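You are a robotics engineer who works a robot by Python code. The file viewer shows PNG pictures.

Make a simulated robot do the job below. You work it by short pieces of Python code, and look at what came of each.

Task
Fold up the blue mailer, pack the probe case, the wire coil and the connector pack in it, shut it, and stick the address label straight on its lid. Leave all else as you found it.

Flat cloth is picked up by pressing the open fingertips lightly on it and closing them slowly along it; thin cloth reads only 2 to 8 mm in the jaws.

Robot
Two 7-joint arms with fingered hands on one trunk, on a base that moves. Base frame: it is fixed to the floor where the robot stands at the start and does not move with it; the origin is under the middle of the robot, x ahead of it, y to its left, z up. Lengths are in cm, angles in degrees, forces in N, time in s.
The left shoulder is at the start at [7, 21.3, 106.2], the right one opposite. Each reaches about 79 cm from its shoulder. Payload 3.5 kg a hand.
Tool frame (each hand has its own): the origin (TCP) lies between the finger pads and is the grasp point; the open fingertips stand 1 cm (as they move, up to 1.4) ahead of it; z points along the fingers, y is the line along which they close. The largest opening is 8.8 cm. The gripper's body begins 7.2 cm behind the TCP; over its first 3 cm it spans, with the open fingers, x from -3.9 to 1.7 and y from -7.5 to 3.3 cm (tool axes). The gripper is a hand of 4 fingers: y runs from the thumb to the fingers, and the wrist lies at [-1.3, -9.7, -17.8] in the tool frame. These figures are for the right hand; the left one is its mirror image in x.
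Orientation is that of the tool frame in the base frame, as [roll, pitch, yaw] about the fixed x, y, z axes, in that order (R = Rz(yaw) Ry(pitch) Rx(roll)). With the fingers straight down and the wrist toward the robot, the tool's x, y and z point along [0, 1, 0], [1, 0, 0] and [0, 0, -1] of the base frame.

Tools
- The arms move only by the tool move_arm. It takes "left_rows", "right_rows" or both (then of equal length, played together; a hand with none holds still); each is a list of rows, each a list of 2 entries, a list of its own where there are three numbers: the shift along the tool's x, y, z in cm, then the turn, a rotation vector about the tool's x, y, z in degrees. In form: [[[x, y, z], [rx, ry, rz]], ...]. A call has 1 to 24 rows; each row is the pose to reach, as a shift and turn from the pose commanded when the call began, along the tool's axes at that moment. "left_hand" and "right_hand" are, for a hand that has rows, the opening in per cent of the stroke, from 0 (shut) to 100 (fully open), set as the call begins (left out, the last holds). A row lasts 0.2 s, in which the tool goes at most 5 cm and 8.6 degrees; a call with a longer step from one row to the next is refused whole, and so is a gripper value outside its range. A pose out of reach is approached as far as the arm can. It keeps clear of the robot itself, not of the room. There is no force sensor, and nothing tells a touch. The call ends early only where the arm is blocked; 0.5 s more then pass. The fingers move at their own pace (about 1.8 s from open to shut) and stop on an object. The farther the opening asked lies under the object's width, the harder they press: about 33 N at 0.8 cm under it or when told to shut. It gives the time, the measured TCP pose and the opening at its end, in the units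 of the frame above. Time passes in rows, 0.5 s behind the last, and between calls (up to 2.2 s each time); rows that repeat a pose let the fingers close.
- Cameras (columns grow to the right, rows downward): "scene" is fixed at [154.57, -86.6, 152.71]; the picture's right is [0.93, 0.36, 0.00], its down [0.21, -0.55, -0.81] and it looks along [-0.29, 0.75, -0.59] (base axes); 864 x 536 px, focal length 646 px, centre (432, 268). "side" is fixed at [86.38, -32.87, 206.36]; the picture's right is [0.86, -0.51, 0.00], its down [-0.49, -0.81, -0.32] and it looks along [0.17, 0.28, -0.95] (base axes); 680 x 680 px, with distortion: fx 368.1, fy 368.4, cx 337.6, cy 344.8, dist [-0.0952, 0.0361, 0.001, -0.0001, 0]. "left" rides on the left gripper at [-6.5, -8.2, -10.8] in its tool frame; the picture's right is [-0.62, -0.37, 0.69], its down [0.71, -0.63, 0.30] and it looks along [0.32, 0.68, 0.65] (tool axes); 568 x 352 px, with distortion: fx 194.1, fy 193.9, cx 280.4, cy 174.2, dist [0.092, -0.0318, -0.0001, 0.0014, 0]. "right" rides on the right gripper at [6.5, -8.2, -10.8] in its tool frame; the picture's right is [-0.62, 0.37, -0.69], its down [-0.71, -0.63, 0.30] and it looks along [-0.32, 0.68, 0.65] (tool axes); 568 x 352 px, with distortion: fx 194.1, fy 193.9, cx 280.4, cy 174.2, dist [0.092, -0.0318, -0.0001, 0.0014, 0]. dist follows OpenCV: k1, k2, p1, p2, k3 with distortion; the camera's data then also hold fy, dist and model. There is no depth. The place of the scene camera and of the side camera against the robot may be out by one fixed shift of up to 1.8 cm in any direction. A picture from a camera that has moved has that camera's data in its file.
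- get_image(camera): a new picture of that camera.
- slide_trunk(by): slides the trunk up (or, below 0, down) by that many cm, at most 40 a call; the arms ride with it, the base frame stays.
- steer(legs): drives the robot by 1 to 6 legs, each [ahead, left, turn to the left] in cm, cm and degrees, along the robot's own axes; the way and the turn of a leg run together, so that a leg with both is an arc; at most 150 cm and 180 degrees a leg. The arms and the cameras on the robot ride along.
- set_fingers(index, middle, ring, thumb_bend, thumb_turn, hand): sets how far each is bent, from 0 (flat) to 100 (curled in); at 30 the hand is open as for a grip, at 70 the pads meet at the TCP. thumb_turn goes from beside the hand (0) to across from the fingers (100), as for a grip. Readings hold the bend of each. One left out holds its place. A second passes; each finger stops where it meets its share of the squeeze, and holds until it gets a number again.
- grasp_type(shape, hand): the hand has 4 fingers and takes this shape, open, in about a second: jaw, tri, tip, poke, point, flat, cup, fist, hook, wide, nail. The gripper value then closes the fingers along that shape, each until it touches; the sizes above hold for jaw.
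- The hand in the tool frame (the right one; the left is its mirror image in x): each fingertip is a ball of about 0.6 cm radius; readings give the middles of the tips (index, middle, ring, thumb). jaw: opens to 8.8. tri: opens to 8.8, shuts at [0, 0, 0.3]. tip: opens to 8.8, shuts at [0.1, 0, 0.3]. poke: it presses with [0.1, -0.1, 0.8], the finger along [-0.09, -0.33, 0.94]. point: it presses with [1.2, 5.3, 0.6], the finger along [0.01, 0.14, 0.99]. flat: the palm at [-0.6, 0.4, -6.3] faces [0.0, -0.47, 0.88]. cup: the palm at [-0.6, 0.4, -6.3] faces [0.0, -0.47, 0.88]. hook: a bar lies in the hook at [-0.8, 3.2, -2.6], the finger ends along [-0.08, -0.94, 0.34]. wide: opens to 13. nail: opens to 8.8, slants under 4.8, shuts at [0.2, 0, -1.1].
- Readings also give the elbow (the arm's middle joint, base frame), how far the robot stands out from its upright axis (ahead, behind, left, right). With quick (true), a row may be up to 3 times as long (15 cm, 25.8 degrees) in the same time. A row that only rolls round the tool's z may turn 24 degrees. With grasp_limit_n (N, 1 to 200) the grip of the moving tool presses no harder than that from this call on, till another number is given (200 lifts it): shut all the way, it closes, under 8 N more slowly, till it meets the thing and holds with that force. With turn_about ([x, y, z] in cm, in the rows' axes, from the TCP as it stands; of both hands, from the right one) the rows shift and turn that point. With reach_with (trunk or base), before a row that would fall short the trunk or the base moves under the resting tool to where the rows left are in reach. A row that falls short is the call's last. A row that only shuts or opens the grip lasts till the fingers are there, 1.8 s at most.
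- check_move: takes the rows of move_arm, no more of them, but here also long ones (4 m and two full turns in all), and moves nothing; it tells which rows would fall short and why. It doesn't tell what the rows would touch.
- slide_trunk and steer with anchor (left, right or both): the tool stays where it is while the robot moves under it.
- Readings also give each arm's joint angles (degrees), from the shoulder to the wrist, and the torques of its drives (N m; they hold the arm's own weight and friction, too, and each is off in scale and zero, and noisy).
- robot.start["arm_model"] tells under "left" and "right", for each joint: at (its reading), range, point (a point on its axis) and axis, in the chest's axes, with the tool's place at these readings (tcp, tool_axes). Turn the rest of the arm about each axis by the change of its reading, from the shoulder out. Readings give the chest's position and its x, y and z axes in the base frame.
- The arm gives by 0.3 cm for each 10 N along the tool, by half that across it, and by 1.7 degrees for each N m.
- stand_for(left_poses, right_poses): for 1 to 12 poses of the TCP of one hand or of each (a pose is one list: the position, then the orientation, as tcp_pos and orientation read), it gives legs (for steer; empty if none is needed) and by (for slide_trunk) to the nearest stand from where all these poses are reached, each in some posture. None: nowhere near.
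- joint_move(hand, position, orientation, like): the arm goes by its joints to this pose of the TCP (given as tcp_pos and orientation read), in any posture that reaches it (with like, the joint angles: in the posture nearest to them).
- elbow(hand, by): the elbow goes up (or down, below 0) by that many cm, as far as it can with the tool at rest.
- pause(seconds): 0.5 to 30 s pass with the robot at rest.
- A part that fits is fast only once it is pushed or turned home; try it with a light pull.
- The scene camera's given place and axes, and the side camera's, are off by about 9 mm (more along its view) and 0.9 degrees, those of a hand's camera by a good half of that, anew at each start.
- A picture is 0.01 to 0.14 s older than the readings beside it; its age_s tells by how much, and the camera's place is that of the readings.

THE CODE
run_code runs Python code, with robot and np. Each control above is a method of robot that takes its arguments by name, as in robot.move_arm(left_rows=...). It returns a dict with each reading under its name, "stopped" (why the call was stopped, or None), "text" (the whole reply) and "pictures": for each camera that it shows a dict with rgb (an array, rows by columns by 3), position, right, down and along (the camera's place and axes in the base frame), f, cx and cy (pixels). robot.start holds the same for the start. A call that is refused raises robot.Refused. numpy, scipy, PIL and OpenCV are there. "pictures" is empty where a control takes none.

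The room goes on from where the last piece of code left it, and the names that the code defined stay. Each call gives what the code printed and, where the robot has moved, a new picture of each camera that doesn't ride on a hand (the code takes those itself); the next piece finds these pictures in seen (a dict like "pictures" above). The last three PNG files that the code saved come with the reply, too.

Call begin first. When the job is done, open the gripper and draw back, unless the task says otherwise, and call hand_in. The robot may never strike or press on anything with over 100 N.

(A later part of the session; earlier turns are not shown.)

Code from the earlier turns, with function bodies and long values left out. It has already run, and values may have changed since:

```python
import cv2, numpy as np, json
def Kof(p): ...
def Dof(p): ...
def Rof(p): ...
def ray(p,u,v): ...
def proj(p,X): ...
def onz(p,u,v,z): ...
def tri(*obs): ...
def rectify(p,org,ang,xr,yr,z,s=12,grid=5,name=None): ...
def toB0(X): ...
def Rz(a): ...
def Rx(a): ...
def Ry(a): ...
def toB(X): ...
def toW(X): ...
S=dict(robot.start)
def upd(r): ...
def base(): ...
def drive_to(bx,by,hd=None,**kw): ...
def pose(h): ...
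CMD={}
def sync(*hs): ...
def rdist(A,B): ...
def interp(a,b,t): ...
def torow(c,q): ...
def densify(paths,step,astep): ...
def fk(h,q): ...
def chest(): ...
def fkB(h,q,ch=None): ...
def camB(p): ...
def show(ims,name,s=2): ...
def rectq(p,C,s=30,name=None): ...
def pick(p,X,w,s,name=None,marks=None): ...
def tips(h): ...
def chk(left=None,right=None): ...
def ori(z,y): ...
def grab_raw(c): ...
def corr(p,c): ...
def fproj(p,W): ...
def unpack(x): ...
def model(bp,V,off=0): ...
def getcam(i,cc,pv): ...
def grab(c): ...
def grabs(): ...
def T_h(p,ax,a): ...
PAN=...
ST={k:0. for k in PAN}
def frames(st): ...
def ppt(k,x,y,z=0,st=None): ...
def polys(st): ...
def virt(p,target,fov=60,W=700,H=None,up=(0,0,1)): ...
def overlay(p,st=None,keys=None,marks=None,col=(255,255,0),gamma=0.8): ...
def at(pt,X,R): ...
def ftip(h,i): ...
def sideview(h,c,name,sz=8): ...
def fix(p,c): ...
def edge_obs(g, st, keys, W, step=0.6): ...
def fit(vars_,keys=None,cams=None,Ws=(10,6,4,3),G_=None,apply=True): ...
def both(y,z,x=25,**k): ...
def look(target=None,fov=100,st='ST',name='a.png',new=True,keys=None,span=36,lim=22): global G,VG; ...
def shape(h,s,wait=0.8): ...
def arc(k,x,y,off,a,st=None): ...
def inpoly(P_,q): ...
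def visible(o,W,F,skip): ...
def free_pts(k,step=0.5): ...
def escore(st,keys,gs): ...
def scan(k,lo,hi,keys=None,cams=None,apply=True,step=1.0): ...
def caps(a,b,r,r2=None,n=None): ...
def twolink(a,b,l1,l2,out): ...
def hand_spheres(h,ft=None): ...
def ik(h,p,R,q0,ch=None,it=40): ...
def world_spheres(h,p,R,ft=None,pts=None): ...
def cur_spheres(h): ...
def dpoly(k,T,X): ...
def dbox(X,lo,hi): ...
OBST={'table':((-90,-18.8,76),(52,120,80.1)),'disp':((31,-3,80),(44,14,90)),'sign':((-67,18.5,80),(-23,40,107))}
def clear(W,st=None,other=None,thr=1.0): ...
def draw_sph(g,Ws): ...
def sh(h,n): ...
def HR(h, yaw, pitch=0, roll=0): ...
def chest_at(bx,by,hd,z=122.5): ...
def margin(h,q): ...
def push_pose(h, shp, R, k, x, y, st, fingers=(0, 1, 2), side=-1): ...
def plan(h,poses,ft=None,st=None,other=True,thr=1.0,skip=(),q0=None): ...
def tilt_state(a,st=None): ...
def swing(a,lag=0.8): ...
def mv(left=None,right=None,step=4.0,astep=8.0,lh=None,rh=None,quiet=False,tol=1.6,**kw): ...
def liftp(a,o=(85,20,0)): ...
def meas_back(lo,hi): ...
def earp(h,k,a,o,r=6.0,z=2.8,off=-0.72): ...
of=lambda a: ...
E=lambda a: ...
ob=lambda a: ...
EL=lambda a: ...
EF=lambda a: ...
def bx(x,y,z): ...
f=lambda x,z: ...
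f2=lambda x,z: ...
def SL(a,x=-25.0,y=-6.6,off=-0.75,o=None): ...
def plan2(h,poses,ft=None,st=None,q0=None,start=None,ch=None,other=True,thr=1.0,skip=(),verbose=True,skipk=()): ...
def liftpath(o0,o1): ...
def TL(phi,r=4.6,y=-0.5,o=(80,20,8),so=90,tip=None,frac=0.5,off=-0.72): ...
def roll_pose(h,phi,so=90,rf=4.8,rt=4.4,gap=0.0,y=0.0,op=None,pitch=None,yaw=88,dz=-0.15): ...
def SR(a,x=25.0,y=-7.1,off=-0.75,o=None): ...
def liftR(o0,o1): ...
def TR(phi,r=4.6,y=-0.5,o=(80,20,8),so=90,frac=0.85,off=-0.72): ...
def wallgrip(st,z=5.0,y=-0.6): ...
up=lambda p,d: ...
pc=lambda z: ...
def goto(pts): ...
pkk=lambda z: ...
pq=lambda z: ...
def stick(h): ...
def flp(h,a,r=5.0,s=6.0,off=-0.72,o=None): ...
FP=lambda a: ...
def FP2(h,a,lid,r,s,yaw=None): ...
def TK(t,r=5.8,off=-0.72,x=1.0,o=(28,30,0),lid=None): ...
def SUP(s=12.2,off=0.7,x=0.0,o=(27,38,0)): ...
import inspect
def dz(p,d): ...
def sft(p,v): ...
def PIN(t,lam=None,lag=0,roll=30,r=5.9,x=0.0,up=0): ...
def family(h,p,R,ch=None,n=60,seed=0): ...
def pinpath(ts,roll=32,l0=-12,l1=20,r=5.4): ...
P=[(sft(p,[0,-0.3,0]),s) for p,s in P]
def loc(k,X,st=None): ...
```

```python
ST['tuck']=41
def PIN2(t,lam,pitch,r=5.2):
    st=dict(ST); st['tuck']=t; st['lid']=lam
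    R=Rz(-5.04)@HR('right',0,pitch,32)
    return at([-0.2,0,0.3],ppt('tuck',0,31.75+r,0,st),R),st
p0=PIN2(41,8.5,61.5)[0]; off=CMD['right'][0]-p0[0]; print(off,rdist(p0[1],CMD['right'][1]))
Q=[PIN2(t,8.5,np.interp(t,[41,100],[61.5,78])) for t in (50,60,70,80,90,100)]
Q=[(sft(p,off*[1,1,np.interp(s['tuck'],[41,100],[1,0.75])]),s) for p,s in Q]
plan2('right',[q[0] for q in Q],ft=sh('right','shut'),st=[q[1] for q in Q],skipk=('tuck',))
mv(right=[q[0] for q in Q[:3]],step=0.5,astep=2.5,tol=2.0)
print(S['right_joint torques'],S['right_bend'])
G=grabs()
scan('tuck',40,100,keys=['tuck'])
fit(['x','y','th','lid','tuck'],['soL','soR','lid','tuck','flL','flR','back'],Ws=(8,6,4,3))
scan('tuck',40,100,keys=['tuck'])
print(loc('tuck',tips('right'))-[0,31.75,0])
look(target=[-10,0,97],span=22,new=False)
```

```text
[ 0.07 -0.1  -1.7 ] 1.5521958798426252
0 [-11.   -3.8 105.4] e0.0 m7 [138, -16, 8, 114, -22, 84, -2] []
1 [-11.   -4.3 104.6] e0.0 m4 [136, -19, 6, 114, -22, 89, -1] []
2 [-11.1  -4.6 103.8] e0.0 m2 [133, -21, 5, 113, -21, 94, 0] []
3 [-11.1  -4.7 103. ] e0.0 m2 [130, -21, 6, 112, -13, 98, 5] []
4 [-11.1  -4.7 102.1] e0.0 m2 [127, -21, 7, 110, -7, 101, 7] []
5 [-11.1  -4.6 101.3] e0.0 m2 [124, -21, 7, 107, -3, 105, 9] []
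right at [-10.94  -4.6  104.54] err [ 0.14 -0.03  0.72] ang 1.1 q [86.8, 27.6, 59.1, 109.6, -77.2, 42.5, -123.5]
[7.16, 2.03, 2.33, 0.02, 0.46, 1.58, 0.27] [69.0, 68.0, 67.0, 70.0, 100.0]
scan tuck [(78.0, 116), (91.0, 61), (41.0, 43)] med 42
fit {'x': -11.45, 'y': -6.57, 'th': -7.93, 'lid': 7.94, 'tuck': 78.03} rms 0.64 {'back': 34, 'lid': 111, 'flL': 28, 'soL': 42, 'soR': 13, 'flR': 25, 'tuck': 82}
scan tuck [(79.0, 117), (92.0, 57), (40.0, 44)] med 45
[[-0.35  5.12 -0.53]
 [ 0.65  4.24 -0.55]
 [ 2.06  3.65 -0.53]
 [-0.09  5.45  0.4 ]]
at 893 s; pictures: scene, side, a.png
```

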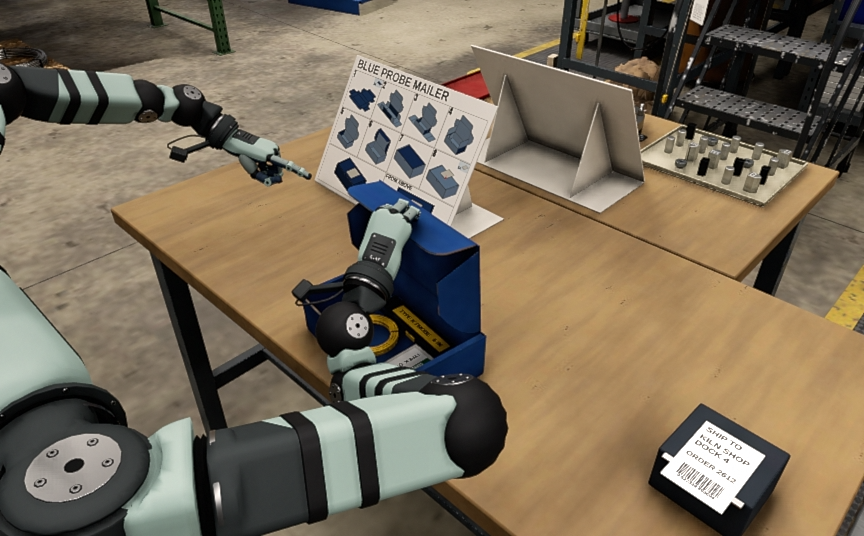

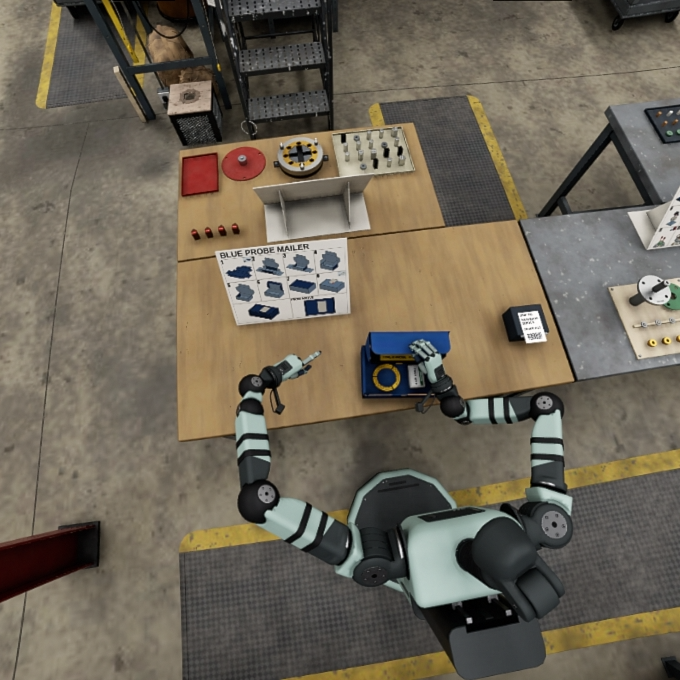

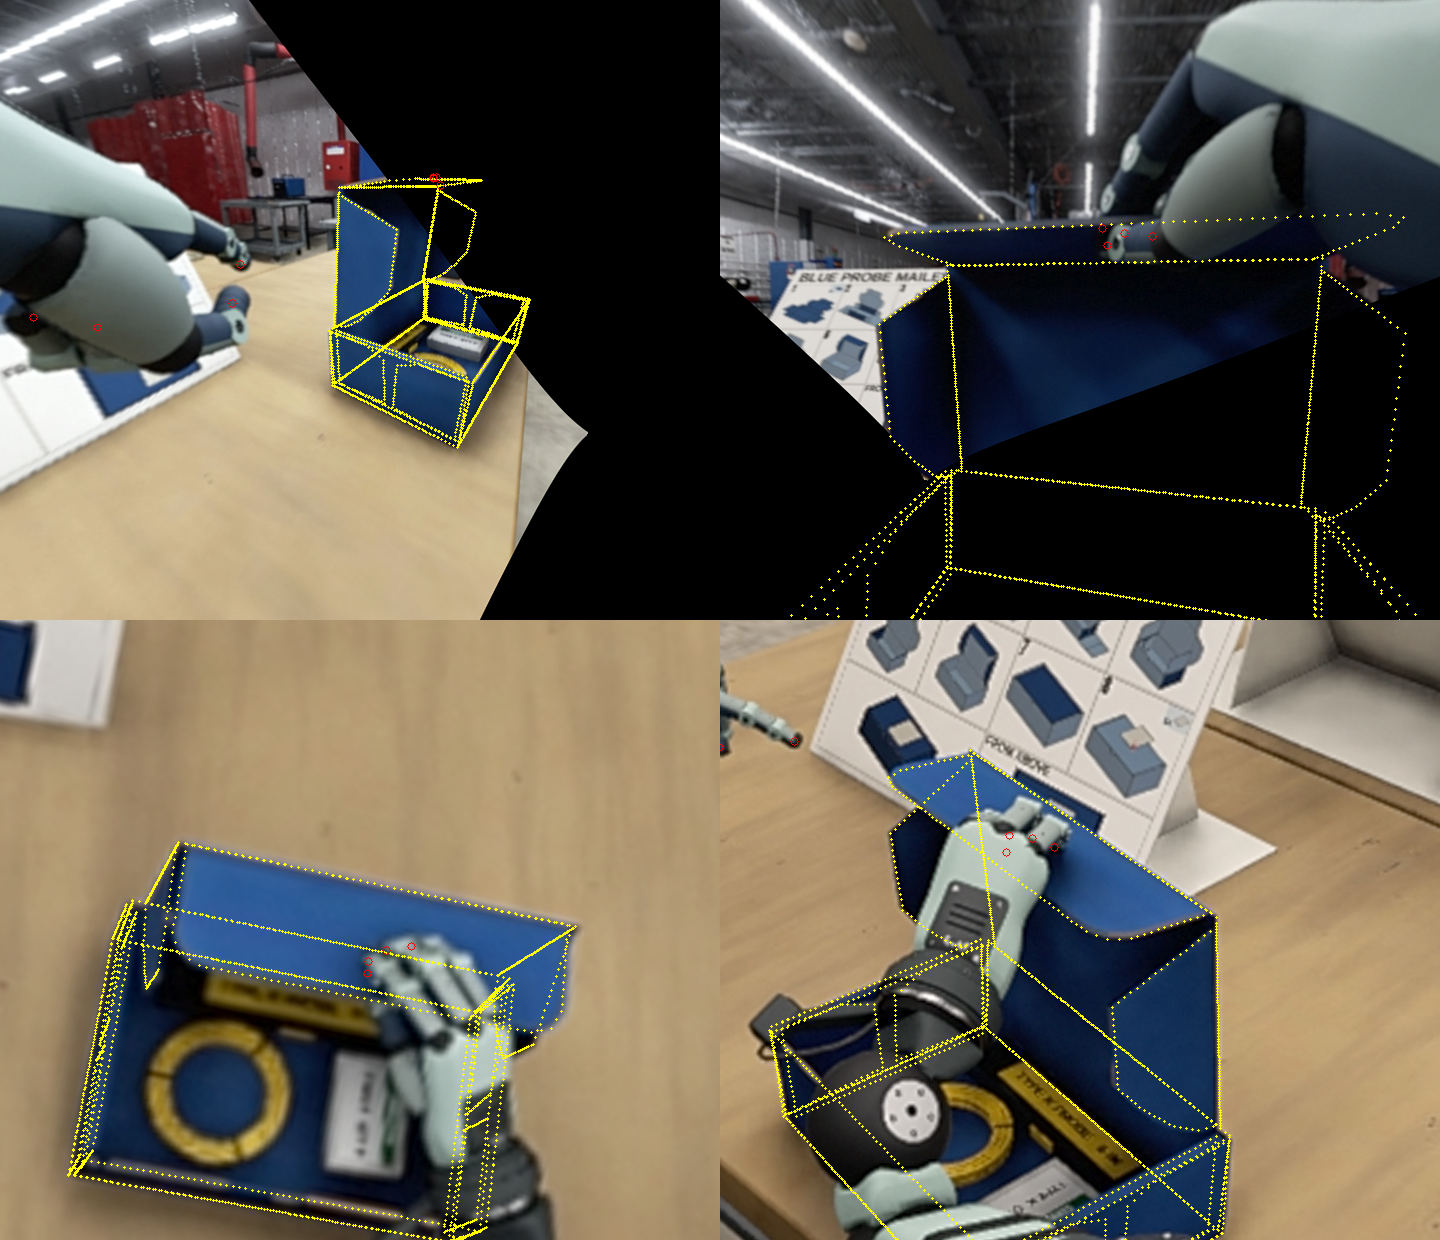

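```python
print(clear(cur_spheres('right'),ST,None,3.0), S['right_elbow'])
mv(right=[Q[3][0],interp(Q[3][0],Q[4][0],0.7)],step=0.5,astep=2.5,tol=2.0)
G=grabs(); scan('tuck',60,110,keys=['tuck'])
print(clear(cur_spheres('right'),ST,None,3.0), S['right_elbow'])
look(target=[-10,0,97],span=22,new=False)
```

```text
[(-0.3, 'thumb', 'tuck'), (-0.2, 'index', 'tuck'), (-0.2, 'ring', 'tuck'), (-0.1, 'middle', 'tuck'), (2.0, 'palm', 'tuck'), (3.0, 'ring', 'lid')] [140.02, -52.41, 107.49]
right at [-10.99  -4.87 103.25] err [ 0.11 -0.15  0.86] ang 1.7 q [80.3, 25.9, 60.6, 105.0, -81.5, 34.2, -128.5]
scan tuck [(92.0, 112), (108.0, 51), (63.0, 22)] med 53
[(-0.3, 'thumb', 'tuck'), (-0.2, 'index', 'tuck'), (-0.2, 'ring', 'tuck'), (-0.1, 'middle', 'tuck'), (2.2, 'palm', 'tuck')] [139.73, -51.99, 104.47]
at 894 s; pictures: scene, side, a.png
```

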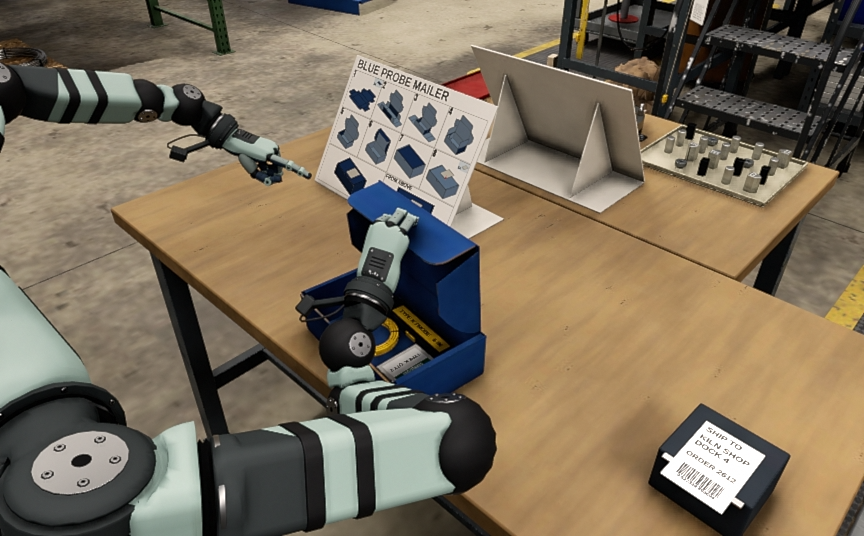

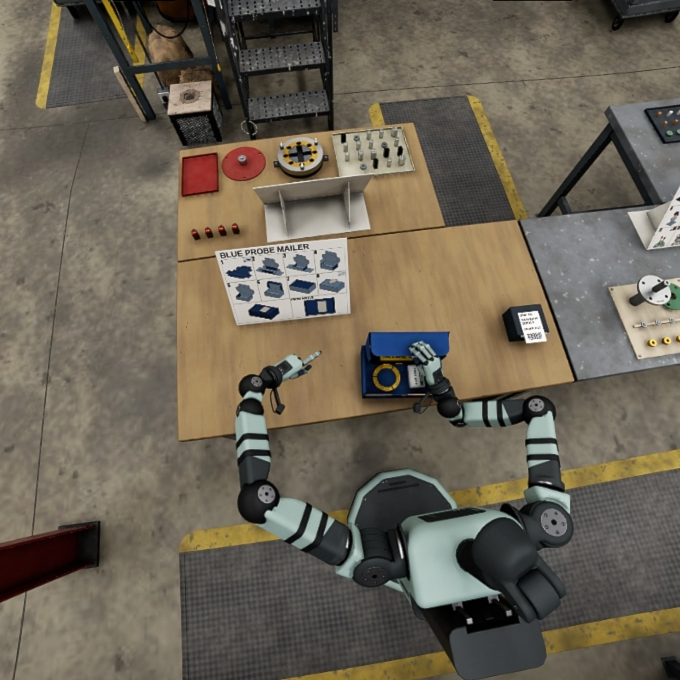

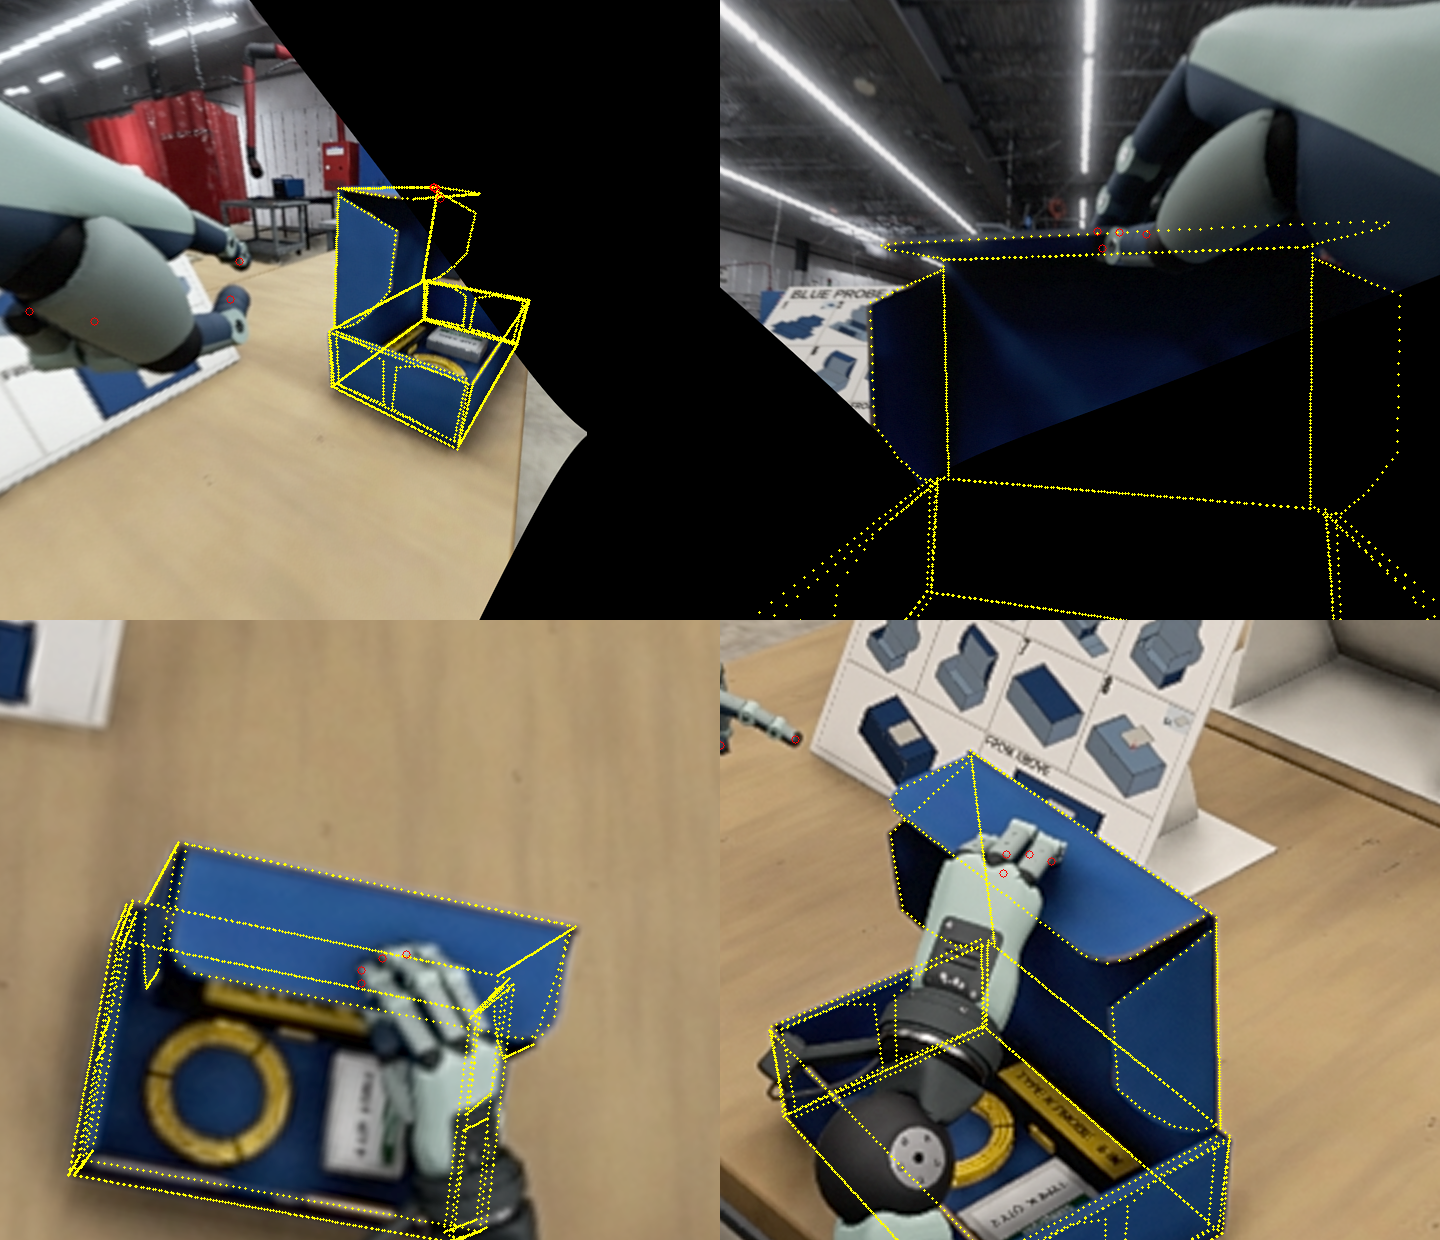

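```python
B1=PIN2(75,8,71)[0]; B2=PIN2(66,8,66)[0]
mv(right=[B1,B2],step=0.7,astep=2.5,tol=2.0)
mv(right=[B2]*6,rh=70,quiet=True)
R_=B2[1]; back=Rz(ST['th'])@np.array([0.2,-0.9,0.42])
mv(right=[sft(B2,back*4),sft(B2,back*7)],step=1.5)
G=grabs(); scan('tuck',30,100,keys=['tuck'])
fit(['x','y','th','lid','tuck'],['soL','soR','lid','tuck','flL','flR','back'],Ws=(8,6,4,3))
look(target=[-10,0,97],span=22,new=False)
```

```text
right at [-11.06  -4.48 105.93] err [0.1  0.07 0.2 ] ang 0.9 q [88.4, 30.2, 63.5, 113.2, -69.2, 47.2, -120.1]
right at [-10.53 -10.83 108.63] err [ 0.11  0.15 -0.04] ang 0.8 q [82.7, 30.7, 69.4, 129.8, -84.2, 49.3, -147.0]
scan tuck [(51.0, 139), (37.0, 53), (69.0, 45)] med 42
fit {'x': -11.66, 'y': -6.46, 'th': -8.61, 'lid': 6.21, 'tuck': 54.25} rms 0.65 {'lid': 100, 'back': 26, 'soL': 43, 'flL': 22, 'flR': 25, 'tuck': 68, 'soR': 11}
at 900 s; pictures: scene, side, a.png
```

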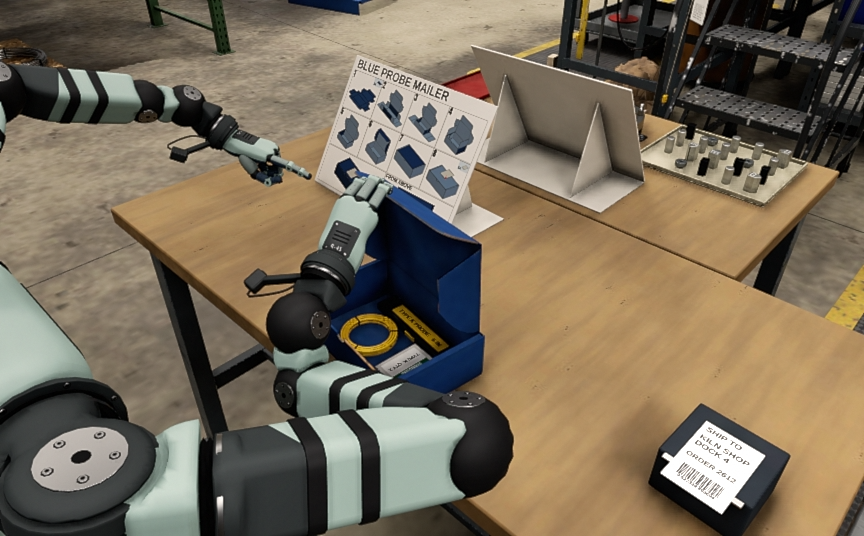

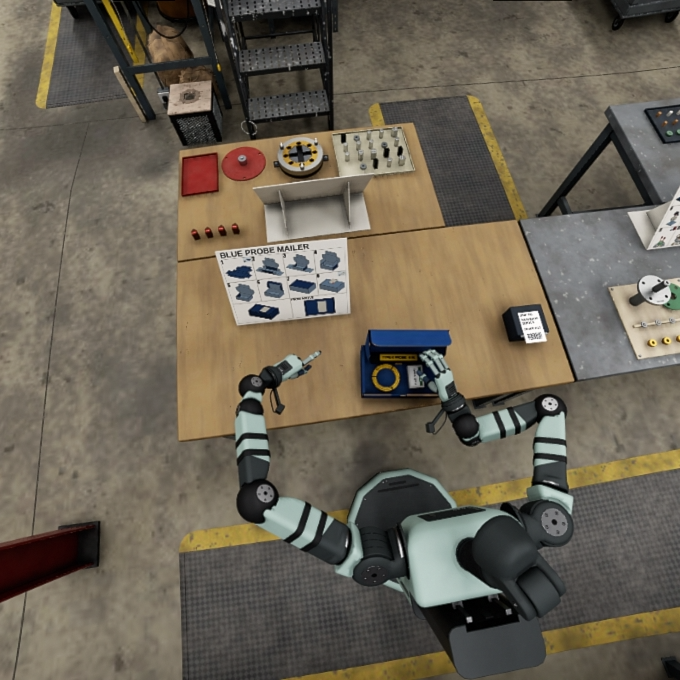

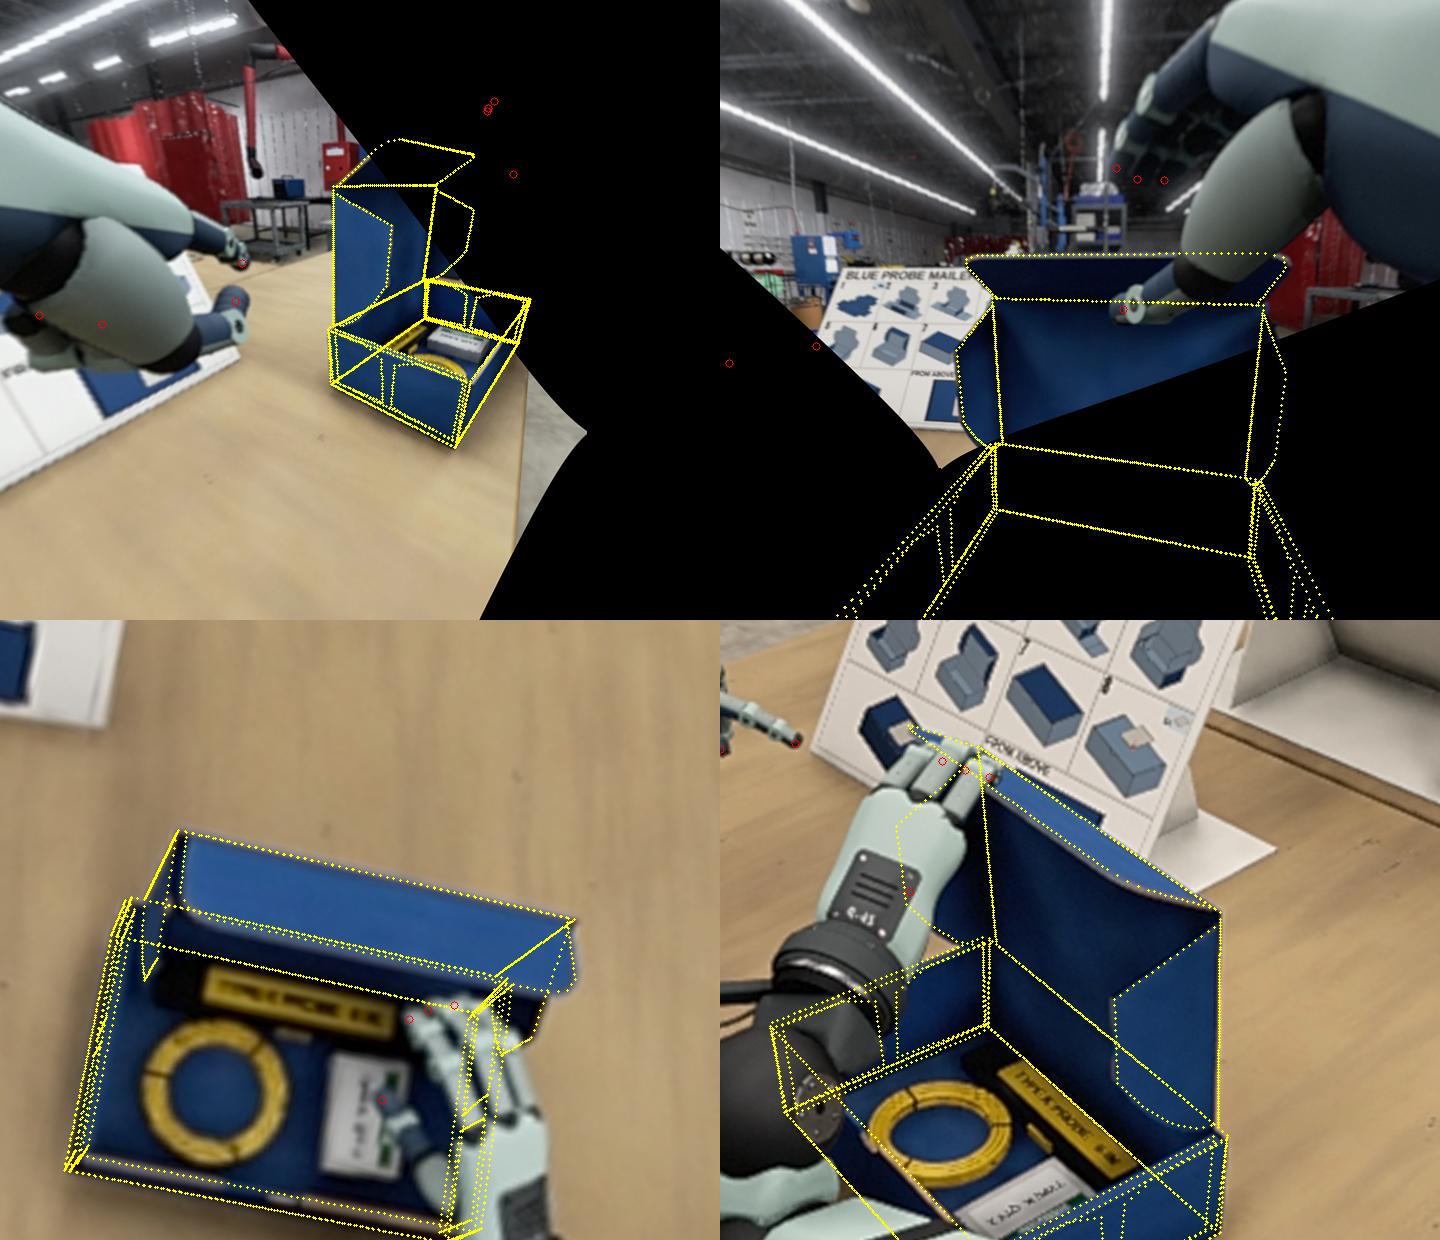

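```python
print({k:np.array(v[3]).round(2).tolist() for k,v in PAN.items() if k in('flL','tuck','front','lid')})
print(OBST)
rectify(G['side'],[ST['x'],ST['y']],ST['th'],(-15,15),(-10,10),82.6,30,2,'r.png')
STK=sh('right','stick')[0]
def CL(lam,t,pitch,r=4.5,off=-0.75,yaw=25,x=0.0):
    st=dict(ST); st['tuck']=t; st['lid']=lam
    return at(STK,ppt('tuck',x,31.75+r,off,st),Rz(ST['th'])@HR('right',yaw,pitch)),st
def BLK(gap=0,x=-6.0,z=3.2,roll=25,yaw=90,pitch=0,up=0):
    R=Rz(ST['th'])@HR('left',yaw,pitch,roll); f=sh('left','jaw')
    X=bx(x+5,8.2+z*np.tan(np.radians(90-ST['back']))+0.15+0.6+gap,z+up) if False else ppt('bottom',x+5,8.2+z*np.tan(np.radians(90-ST['back']))+0.75+gap,z+up)
    return at(f[0],X,R)
for roll in (-25,25):
    p,R=BLK(roll=roll); print(roll,loc('bottom',sh('left','jaw')@R.T+p).round(1).tolist(), loc('bottom',R@np.array([-6.5,-8.2,-10.8])+p).round(1), loc('bottom',R@np.array([1.3,-9.7,-17.8])+p).round(1))
```

```text
{'front': [[-12.8, -8.2], [-12.8, -15.95], [12.8, -15.95], [12.8, -8.2]], 'lid': [[-11.95, 15.85], [-11.95, 31.75], [11.95, 31.75], [11.95, 15.85]], 'tuck': [[-11.45, 31.75], [-11.45, 37.3], [-10.9, 38.45], [-9.7, 38.95], [9.7, 38.95], [10.9, 38.45], [11.45, 37.3], [11.45, 31.75]], 'flL': [[-11.95, 16.1], [-13.5, 16.55], [-15.2, 17.8], [-17.2, 20.2], [-18.8, 22.7], [-18.8, 28.74], [-11.95, 31.1]]}
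{'table': ((-90, -18.8, 76), (52, 120, 80.1)), 'disp': ((31.3, -3.5, 80), (43.6, 10.3, 88.0)), 'sign': ((-67, 18.5, 80), (-23, 40, 107)), 'coil': ((-46.8, -0.5, 80), (-36.5, 10, 81.8))}
-25 [[-1.0, 9.1, 3.2], [-0.9, 10.4, 3.7], [-0.9, 11.6, 4.6], [-10.9, 9.5, 3.5]] [[-14.1  -1.   10.6]] [[-15.6   3.2  20.3]]
25 [[-1.0, 9.1, 3.2], [-0.9, 10.4, 2.5], [-0.9, 11.7, 2.2], [-10.9, 9.6, 3.1]] [[-14.1   8.3  15.7]] [[-15.6  18.4  18.8]]
at 900 s; pictures: r.png
```

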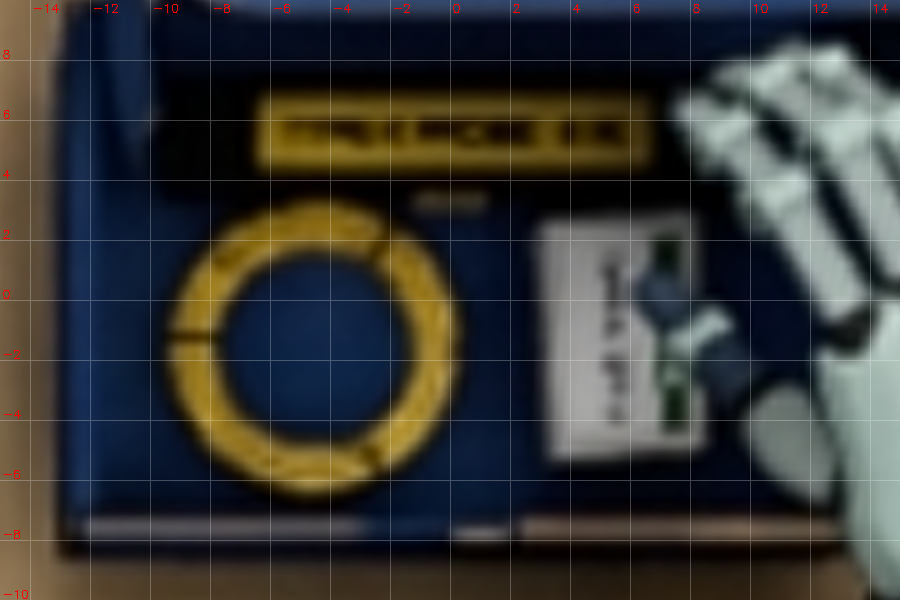

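```python
OBST.pop('coil',None)
STL=sh('left','stick')
def BLK(gap=0,x=-6.0,z=3.6,roll=8,yaw=100,pitch=10,up=0):
    R=Rz(ST['th'])@HR('left',yaw,pitch,roll)
    X=ppt('bottom',x,8.2+z*np.tan(np.radians(90-ST['back']))+0.75+gap,z+up)
    return at(STL[0],X,R)
p,R=BLK(); print(loc('bottom',STL@R.T+p).round(1).tolist(), loc('bottom',R@np.array([-6.5,-8.2,-10.8])+p).round(1), (R@np.array([1.3,-9.7,-17.8])+p).round(1))
print(clear(world_spheres('left',p,R,STL),ST,None,3))
seq=[(6,54,-8),(6,75,-5),(8,90,-2),(25,92,3),(45,93,10),(62,98,16),(72,98,18)]
for bx_,by_,hd in [(-28,-59,65),(-24,-58,70),(-20,-56,75),(-30,-56,60),(-32,-58,60)]:
  for cz in (112,122):
    ch=chest_at(bx_,by_,hd,cz)
    ql,e,pts=ik('left',*BLK(),[104,51,31,68,-16,-40,-88],ch=ch)
    s=''
    for yaw in (15,35):
        C=[CL(*a,x=-6.5,yaw=yaw)[0] for a in seq]
        q0,_,_=ik('right',*C[0],[131,5,27,94,7,16,14],ch=ch)
        res,q=plan2('right',C,thr=None,verbose=False,ch=ch,q0=q0,start=C[0]); s+=' | %d %s'%(yaw,(float(res['e']),res['m'],res['el']))
    print(bx_,by_,hd,cz,'L e%.1f m%d el%d'%(e,margin('left',ql),ql[3]),s)
```

```text
[[-6.0, 9.1, 3.6], [-15.1, 12.7, 3.8], [-15.4, 13.9, 3.2], [-11.2, 9.2, 3.9]] [[-24.2   8.   10.1]] [-33.9  14.1  96. ]
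[(-0.1, 'thumb', 'back'), (-0.1, 'thumb', 'ebL'), (-0.1, 'thumb', 'soL'), (0.0, 'index', 'back'), (0.6, 'thumb', 'siL'), (0.7, 'wrist', 'sign'), (1.7, 'index', 'lid'), (1.9, 'index', 'flL'), (1.9, 'palm', 'back'), (2.0, 'index', 'ebL'), (2.0, 'palm', 'ebL'), (2.2, 'palm', 'flL'), (2.2, 'palm', 'lid'), (2.2, 'palm', 'soL'), (2.4, 'index', 'soL'), (2.5, 'middle', 'table'), (2.5, 'ring', 'table'), (2.6, 'index', 'sbL'), (2.6, 'index', 'siL'), (2.6, 'palm', 'sbL'), (2.8, 'middle', 'back'), (2.8, 'palm', 'siL'), (2.9, 'thumb', 'bottom'), (2.9, 'thumb', 'sbL')]
-28 -59 65 112 L e0.0 m27 el29  | 15 (0.0, 2, (88, 132)) | 35 (0.0, 12, (84, 130))
-28 -59 65 122 L e2.4 m22 el24  | 15 (0.0, 2, (94, 124)) | 35 (0.0, 9, (90, 122))
-24 -58 70 112 L e0.0 m26 el28  | 15 (0.5, 2, (94, 133)) | 35 (0.0, 8, (91, 135))
-24 -58 70 122 L e2.4 m22 el24  | 15 (0.2, 2, (99, 126)) | 35 (0.0, 3, (97, 127))
-20 -56 75 112 L e0.0 m33 el35  | 15 (2.4, 2, (100, 135)) | 35 (0.0, 2, (100, 140))
-20 -56 75 122 L e1.8 m22 el24  | 15 (2.3, 2, (106, 127)) | 35 (0.0, 2, (105, 132))
-30 -56 60 112 L e0.0 m54 el57  | 15 (0.0, 2, (92, 136)) | 35 (0.0, 10, (87, 133))
-30 -56 60 122 L e0.0 m28 el30  | 15 (0.0, 2, (98, 127)) | 35 (0.0, 8, (93, 124))
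-32 -58 60 112 L e0.0 m41 el43  | 15 (0.0, 2, (87, 133)) | 35 (0.0, 12, (81, 128))
-32 -58 60 122 L e1.0 m19 el21  | 15 (0.0, 2, (93, 125)) | 35 (0.0, 8, (87, 120))
at 900 s; pictures: none, as the robot has not moved
```

```python
print(S['stands out'],S['trunk travel left (down, up)'])
NR=[(np.array([-6,-14,112.]),HR('right',15,45,20)),(np.array([-2,-16,114.]),HR('right',30,8))]
plan2('right',NR); chk(right=NR)
mv(right=NR)
stick('right')
print(S['right_elbow'],S['stands out'])
```

```text
[66.3, 26.4, 51.5, 40.7] [-66.8, 17.2]
0 [ -6. -14. 112.] e0.0 m5 [131, 54, 68, 139, 23, 42, -38] []
1 [ -2. -16. 114.] e0.0 m7 [152, 40, 69, 115, 56, -14, -34] []
every row is in reach
right fingertips at the last pose, as now bent (base frame): [[123.6, -25.3, 114.1], [125.0, -25.1, 114.0], [126.4, -24.9, 114.5], [125.1, -32.5, 113.2]]
right at [ -1.94 -15.82 113.83] err [ 0.06  0.18 -0.17] ang 0.3 q [152.5, 40.0, 68.4, 116.0, 55.3, -14.0, -33.4]
[0.0, 96.0, 96.0, 100.0, 82.0] [[1.07, 8.11, -2.07], [-0.83, -1.26, -4.25], [-1.97, -1.29, -4.8], [1.81, 3.03, -2.83]]
[139.88, -68.32, 131.79] [66.3, 26.4, 51.4, 45.2]
at 910 s; pictures: scene, side
```

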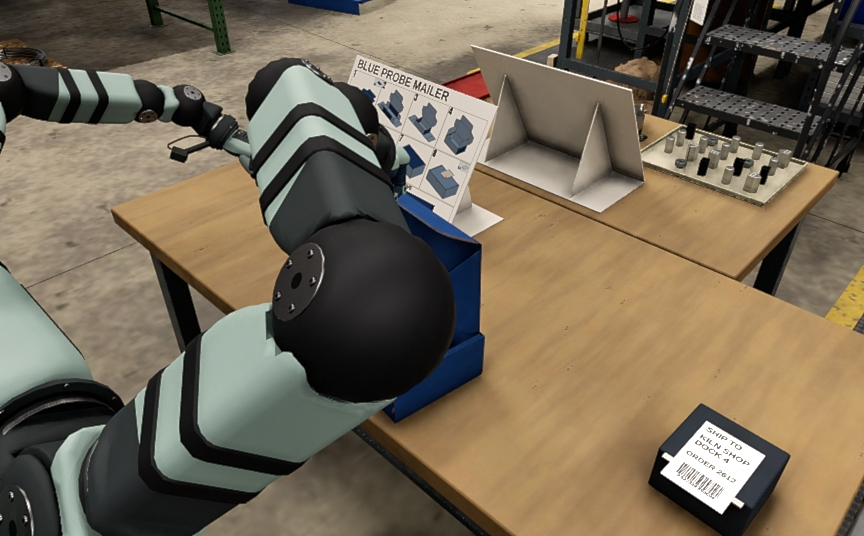

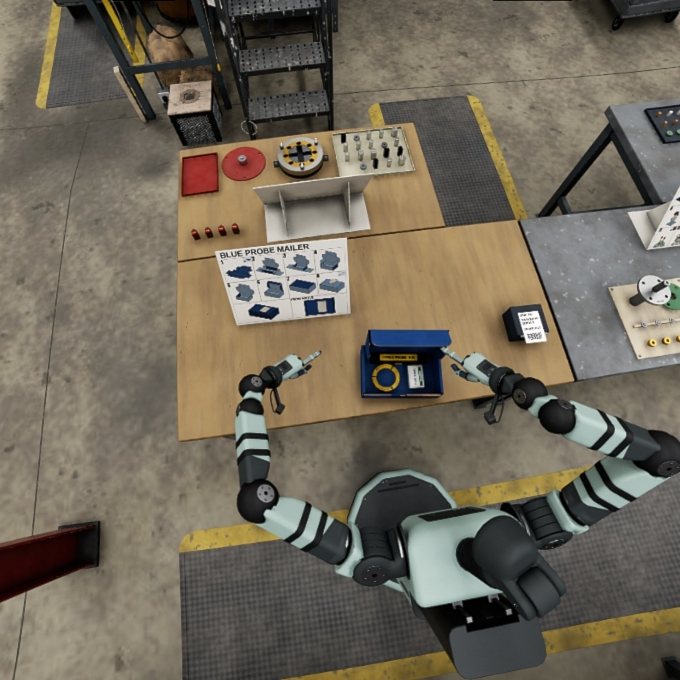

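```python
r=drive_to(-30,-55.5,58,anchor='both'); print(r['stopped']); sync()
print(pose('left')[0],pose('right')[0],S['left_joint angles'],S['right_joint angles'],chest()[0])
STK=np.array(S['right_fingertips'][0]); STL=np.array(S['left_fingertips']); print(STK,STL)
G=grabs()
fit(['x','y','th','lid','tuck'],['soL','soR','lid','tuck','flL','flR','back'],Ws=(8,6,4,3))
look(target=[-12,0,95],span=28,new=False)
LB=[sft(BLK(gap=2.5),[-12,-1,4]),sft(BLK(gap=2.5),[-5,0,1]),BLK(gap=2.0),BLK(gap=0.2)]
plan2('left',LB,thr=2); chk(left=LB)
```

```text
base [-30.56 -54.91  77.46]
None
[-43.86  -3.96  95.73] [ -1.65 -15.9  113.9 ] [171.8, 84.0, 16.2, 129.8, 39.5, -6.4, -84.0] [161.1, 63.6, 64.6, 122.5, 59.3, -27.9, -57.3] [-29.13 -51.16 111.44]
[ 1.07  8.11 -2.07] [[-0.97  8.13 -1.99]
 [ 0.84 -0.59 -4.75]
 [ 2.12 -0.79 -5.35]
 [-1.88  2.99 -2.88]]
fit {'x': -11.56, 'y': -6.48, 'th': -8.36, 'lid': 6.21, 'tuck': 54.57} rms 0.54 {'lid': 91, 'back': 26, 'soL': 81, 'flL': 38, 'flR': 18, 'soR': 35, 'tuck': 64}
0 [-34.8   8.   84.5] e0.0 m13 [97, 25, 38, 45, -6, -77, -99] [(-0.7, 'wrist', 'sign'), (-0.4, 'fore', 'sign')]
1 [-27.8   9.   81.5] e0.0 m17 [85, 10, 44, 20, -3, -83, -98] [(-1.7, 'wrist', 'sign'), (-1.4, 'fore', 'sign'), (1.1, 'index', 'back'), (1.1, 'index', 'ebL'), (1.3, 'index', 'soL')]
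2 [-22.9   8.5  80.5] e0.6 m9 [83, 4, 46, 17, 0, -80, -99] [(-1.4, 'wrist', 'sign'), (-1.0, 'fore', 'sign'), (1.9, 'index', 'back'), (1.9, 'thumb', 'back'), (1.9, 'thumb', 'ebL')]
3 [-23.2   6.7  80.5] e0.0 m31 [88, 10, 45, 33, 0, -72, -99] [(0.2, 'index', 'back'), (0.2, 'thumb', 'back'), (0.2, 'thumb', 'ebL'), (0.2, 'thumb', 'soL'), (0.6, 'wrist', 'sign')]
left hand would fall short: row 1, 2, 3, 4 (row 1: the arm is stretched; short by 0.7 cm and 2.0 degrees; no clear posture reaches the last pose from here; it does with the base 10.0 cm ahead and 0.0 to the left; it does with the tool turned by [30.0, 2.0, 1.0] degrees about the base axes; with reach_with the robot looks for a place from which the rows are in reach)
left fingertips at the last pose, as now bent (base frame): [[118.7, -5.1, 84.1], [113.3, 2.4, 85.1], [114.0, 3.6, 85.4], [114.3, -2.3, 84.3]]
at 917 s; pictures: scene, side, a.png
```

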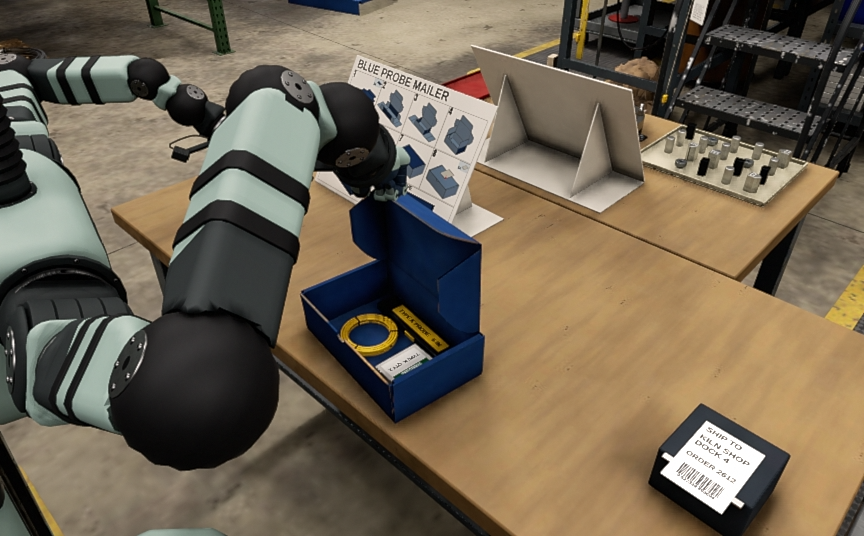

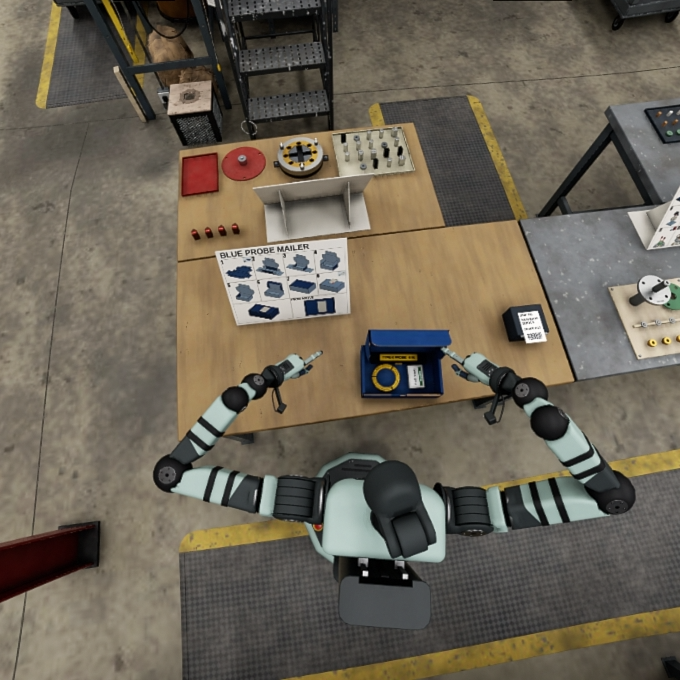

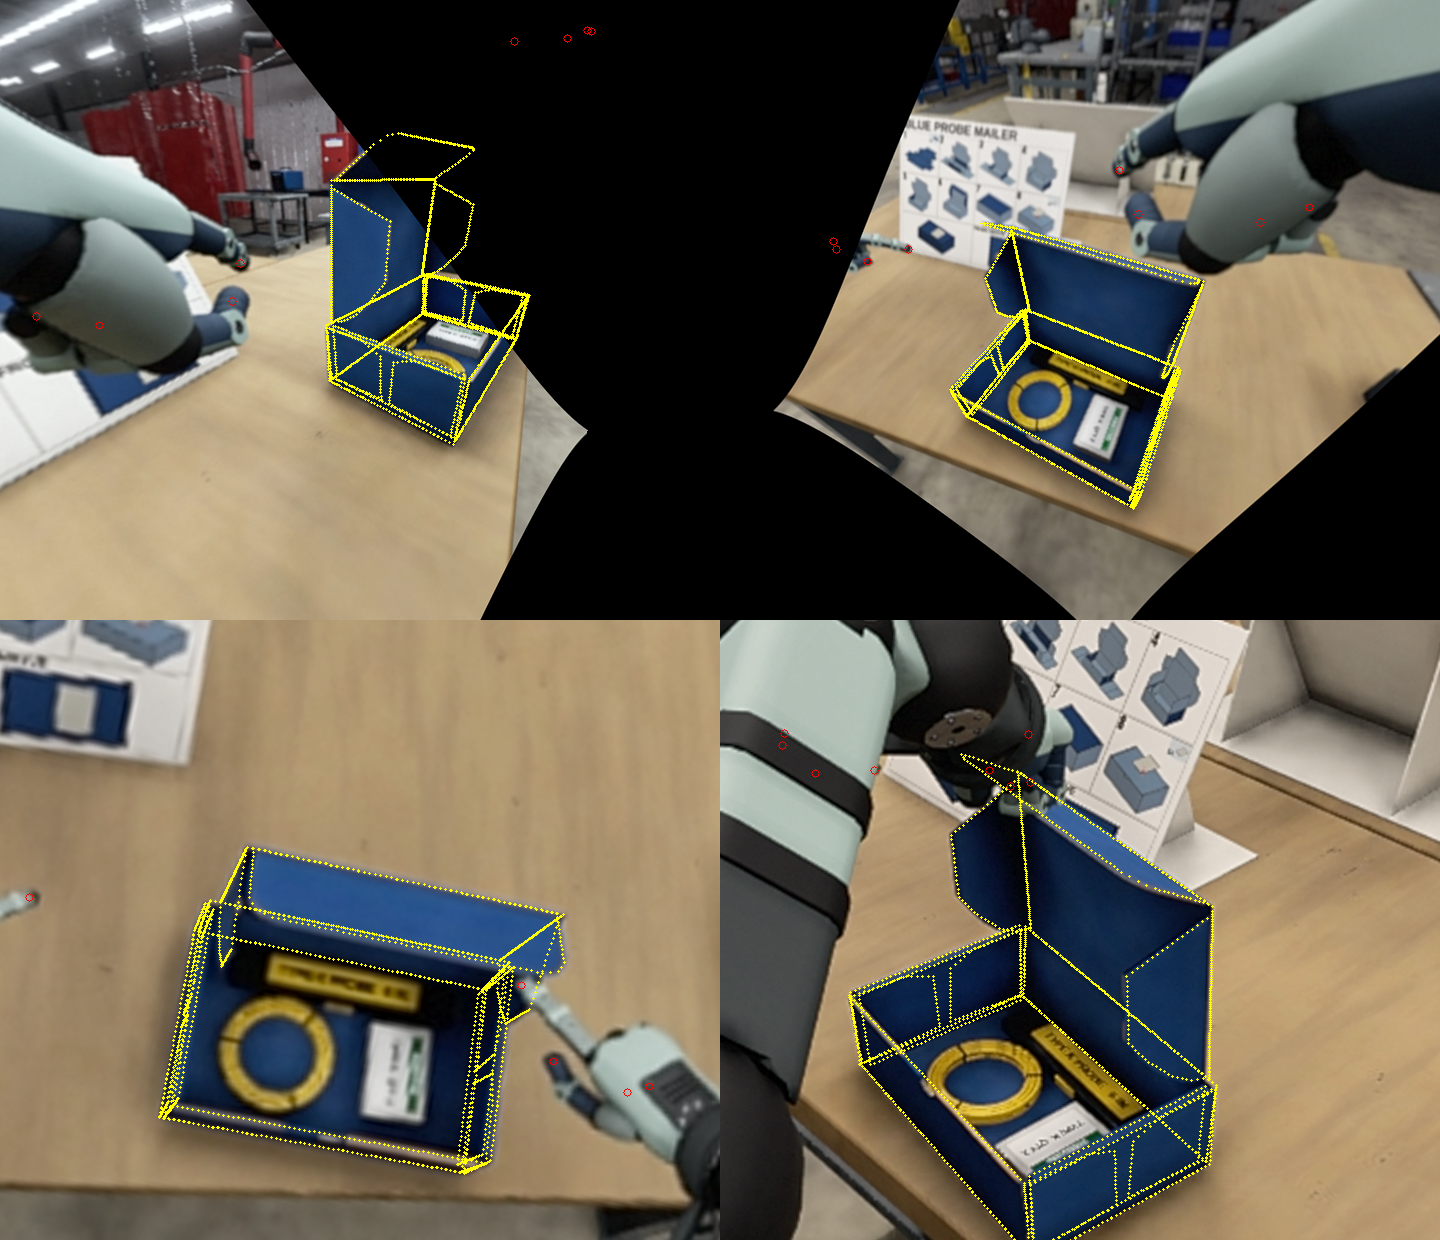

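```python
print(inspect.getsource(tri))
try:
    print('top right',tri([(G['scene'],(494,105)),(G['side'],(347,238))]))
    print('top left',tri([(G['scene'],(359,55)),(G['side'],(216,251))]))
except Exception as e: print(e)
print(onz(G['side'],(351,314),80.4) , onz(G['side'],(236,324),80.4))
```

```text
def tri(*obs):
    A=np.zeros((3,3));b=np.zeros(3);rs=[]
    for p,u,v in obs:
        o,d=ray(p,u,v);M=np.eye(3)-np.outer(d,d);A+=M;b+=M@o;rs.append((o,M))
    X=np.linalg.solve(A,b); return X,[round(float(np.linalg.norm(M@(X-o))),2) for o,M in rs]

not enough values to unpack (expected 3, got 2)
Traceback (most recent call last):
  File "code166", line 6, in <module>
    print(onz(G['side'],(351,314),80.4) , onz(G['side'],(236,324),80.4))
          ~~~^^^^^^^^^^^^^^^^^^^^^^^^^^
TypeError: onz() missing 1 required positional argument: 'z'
at 917 s; pictures: none, as the robot has not moved
```

```python
print('top right',tri((G['scene'],494,105),(G['side'],347,238)))
print('top left',tri((G['scene'],359,55),(G['side'],216,251)))
print('bot left',tri((G['scene'],316,180),(G['side'],236,324)))
print(onz(G['side'],351,314,80.4) , onz(G['side'],236,324,80.4))
```

```text
top right (array([-24.08,  32.85, 107.11]), [0.23, 0.23])
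top left (array([-65.47,  35.29, 106.46]), [0.06, 0.06])
bot left (array([-66.76,  20.86,  80.18]), [0.01, 0.01])
[-24.22  18.4   80.4 ] [-66.71  20.76  80.4 ]
at 917 s; pictures: none, as the robot has not moved
```

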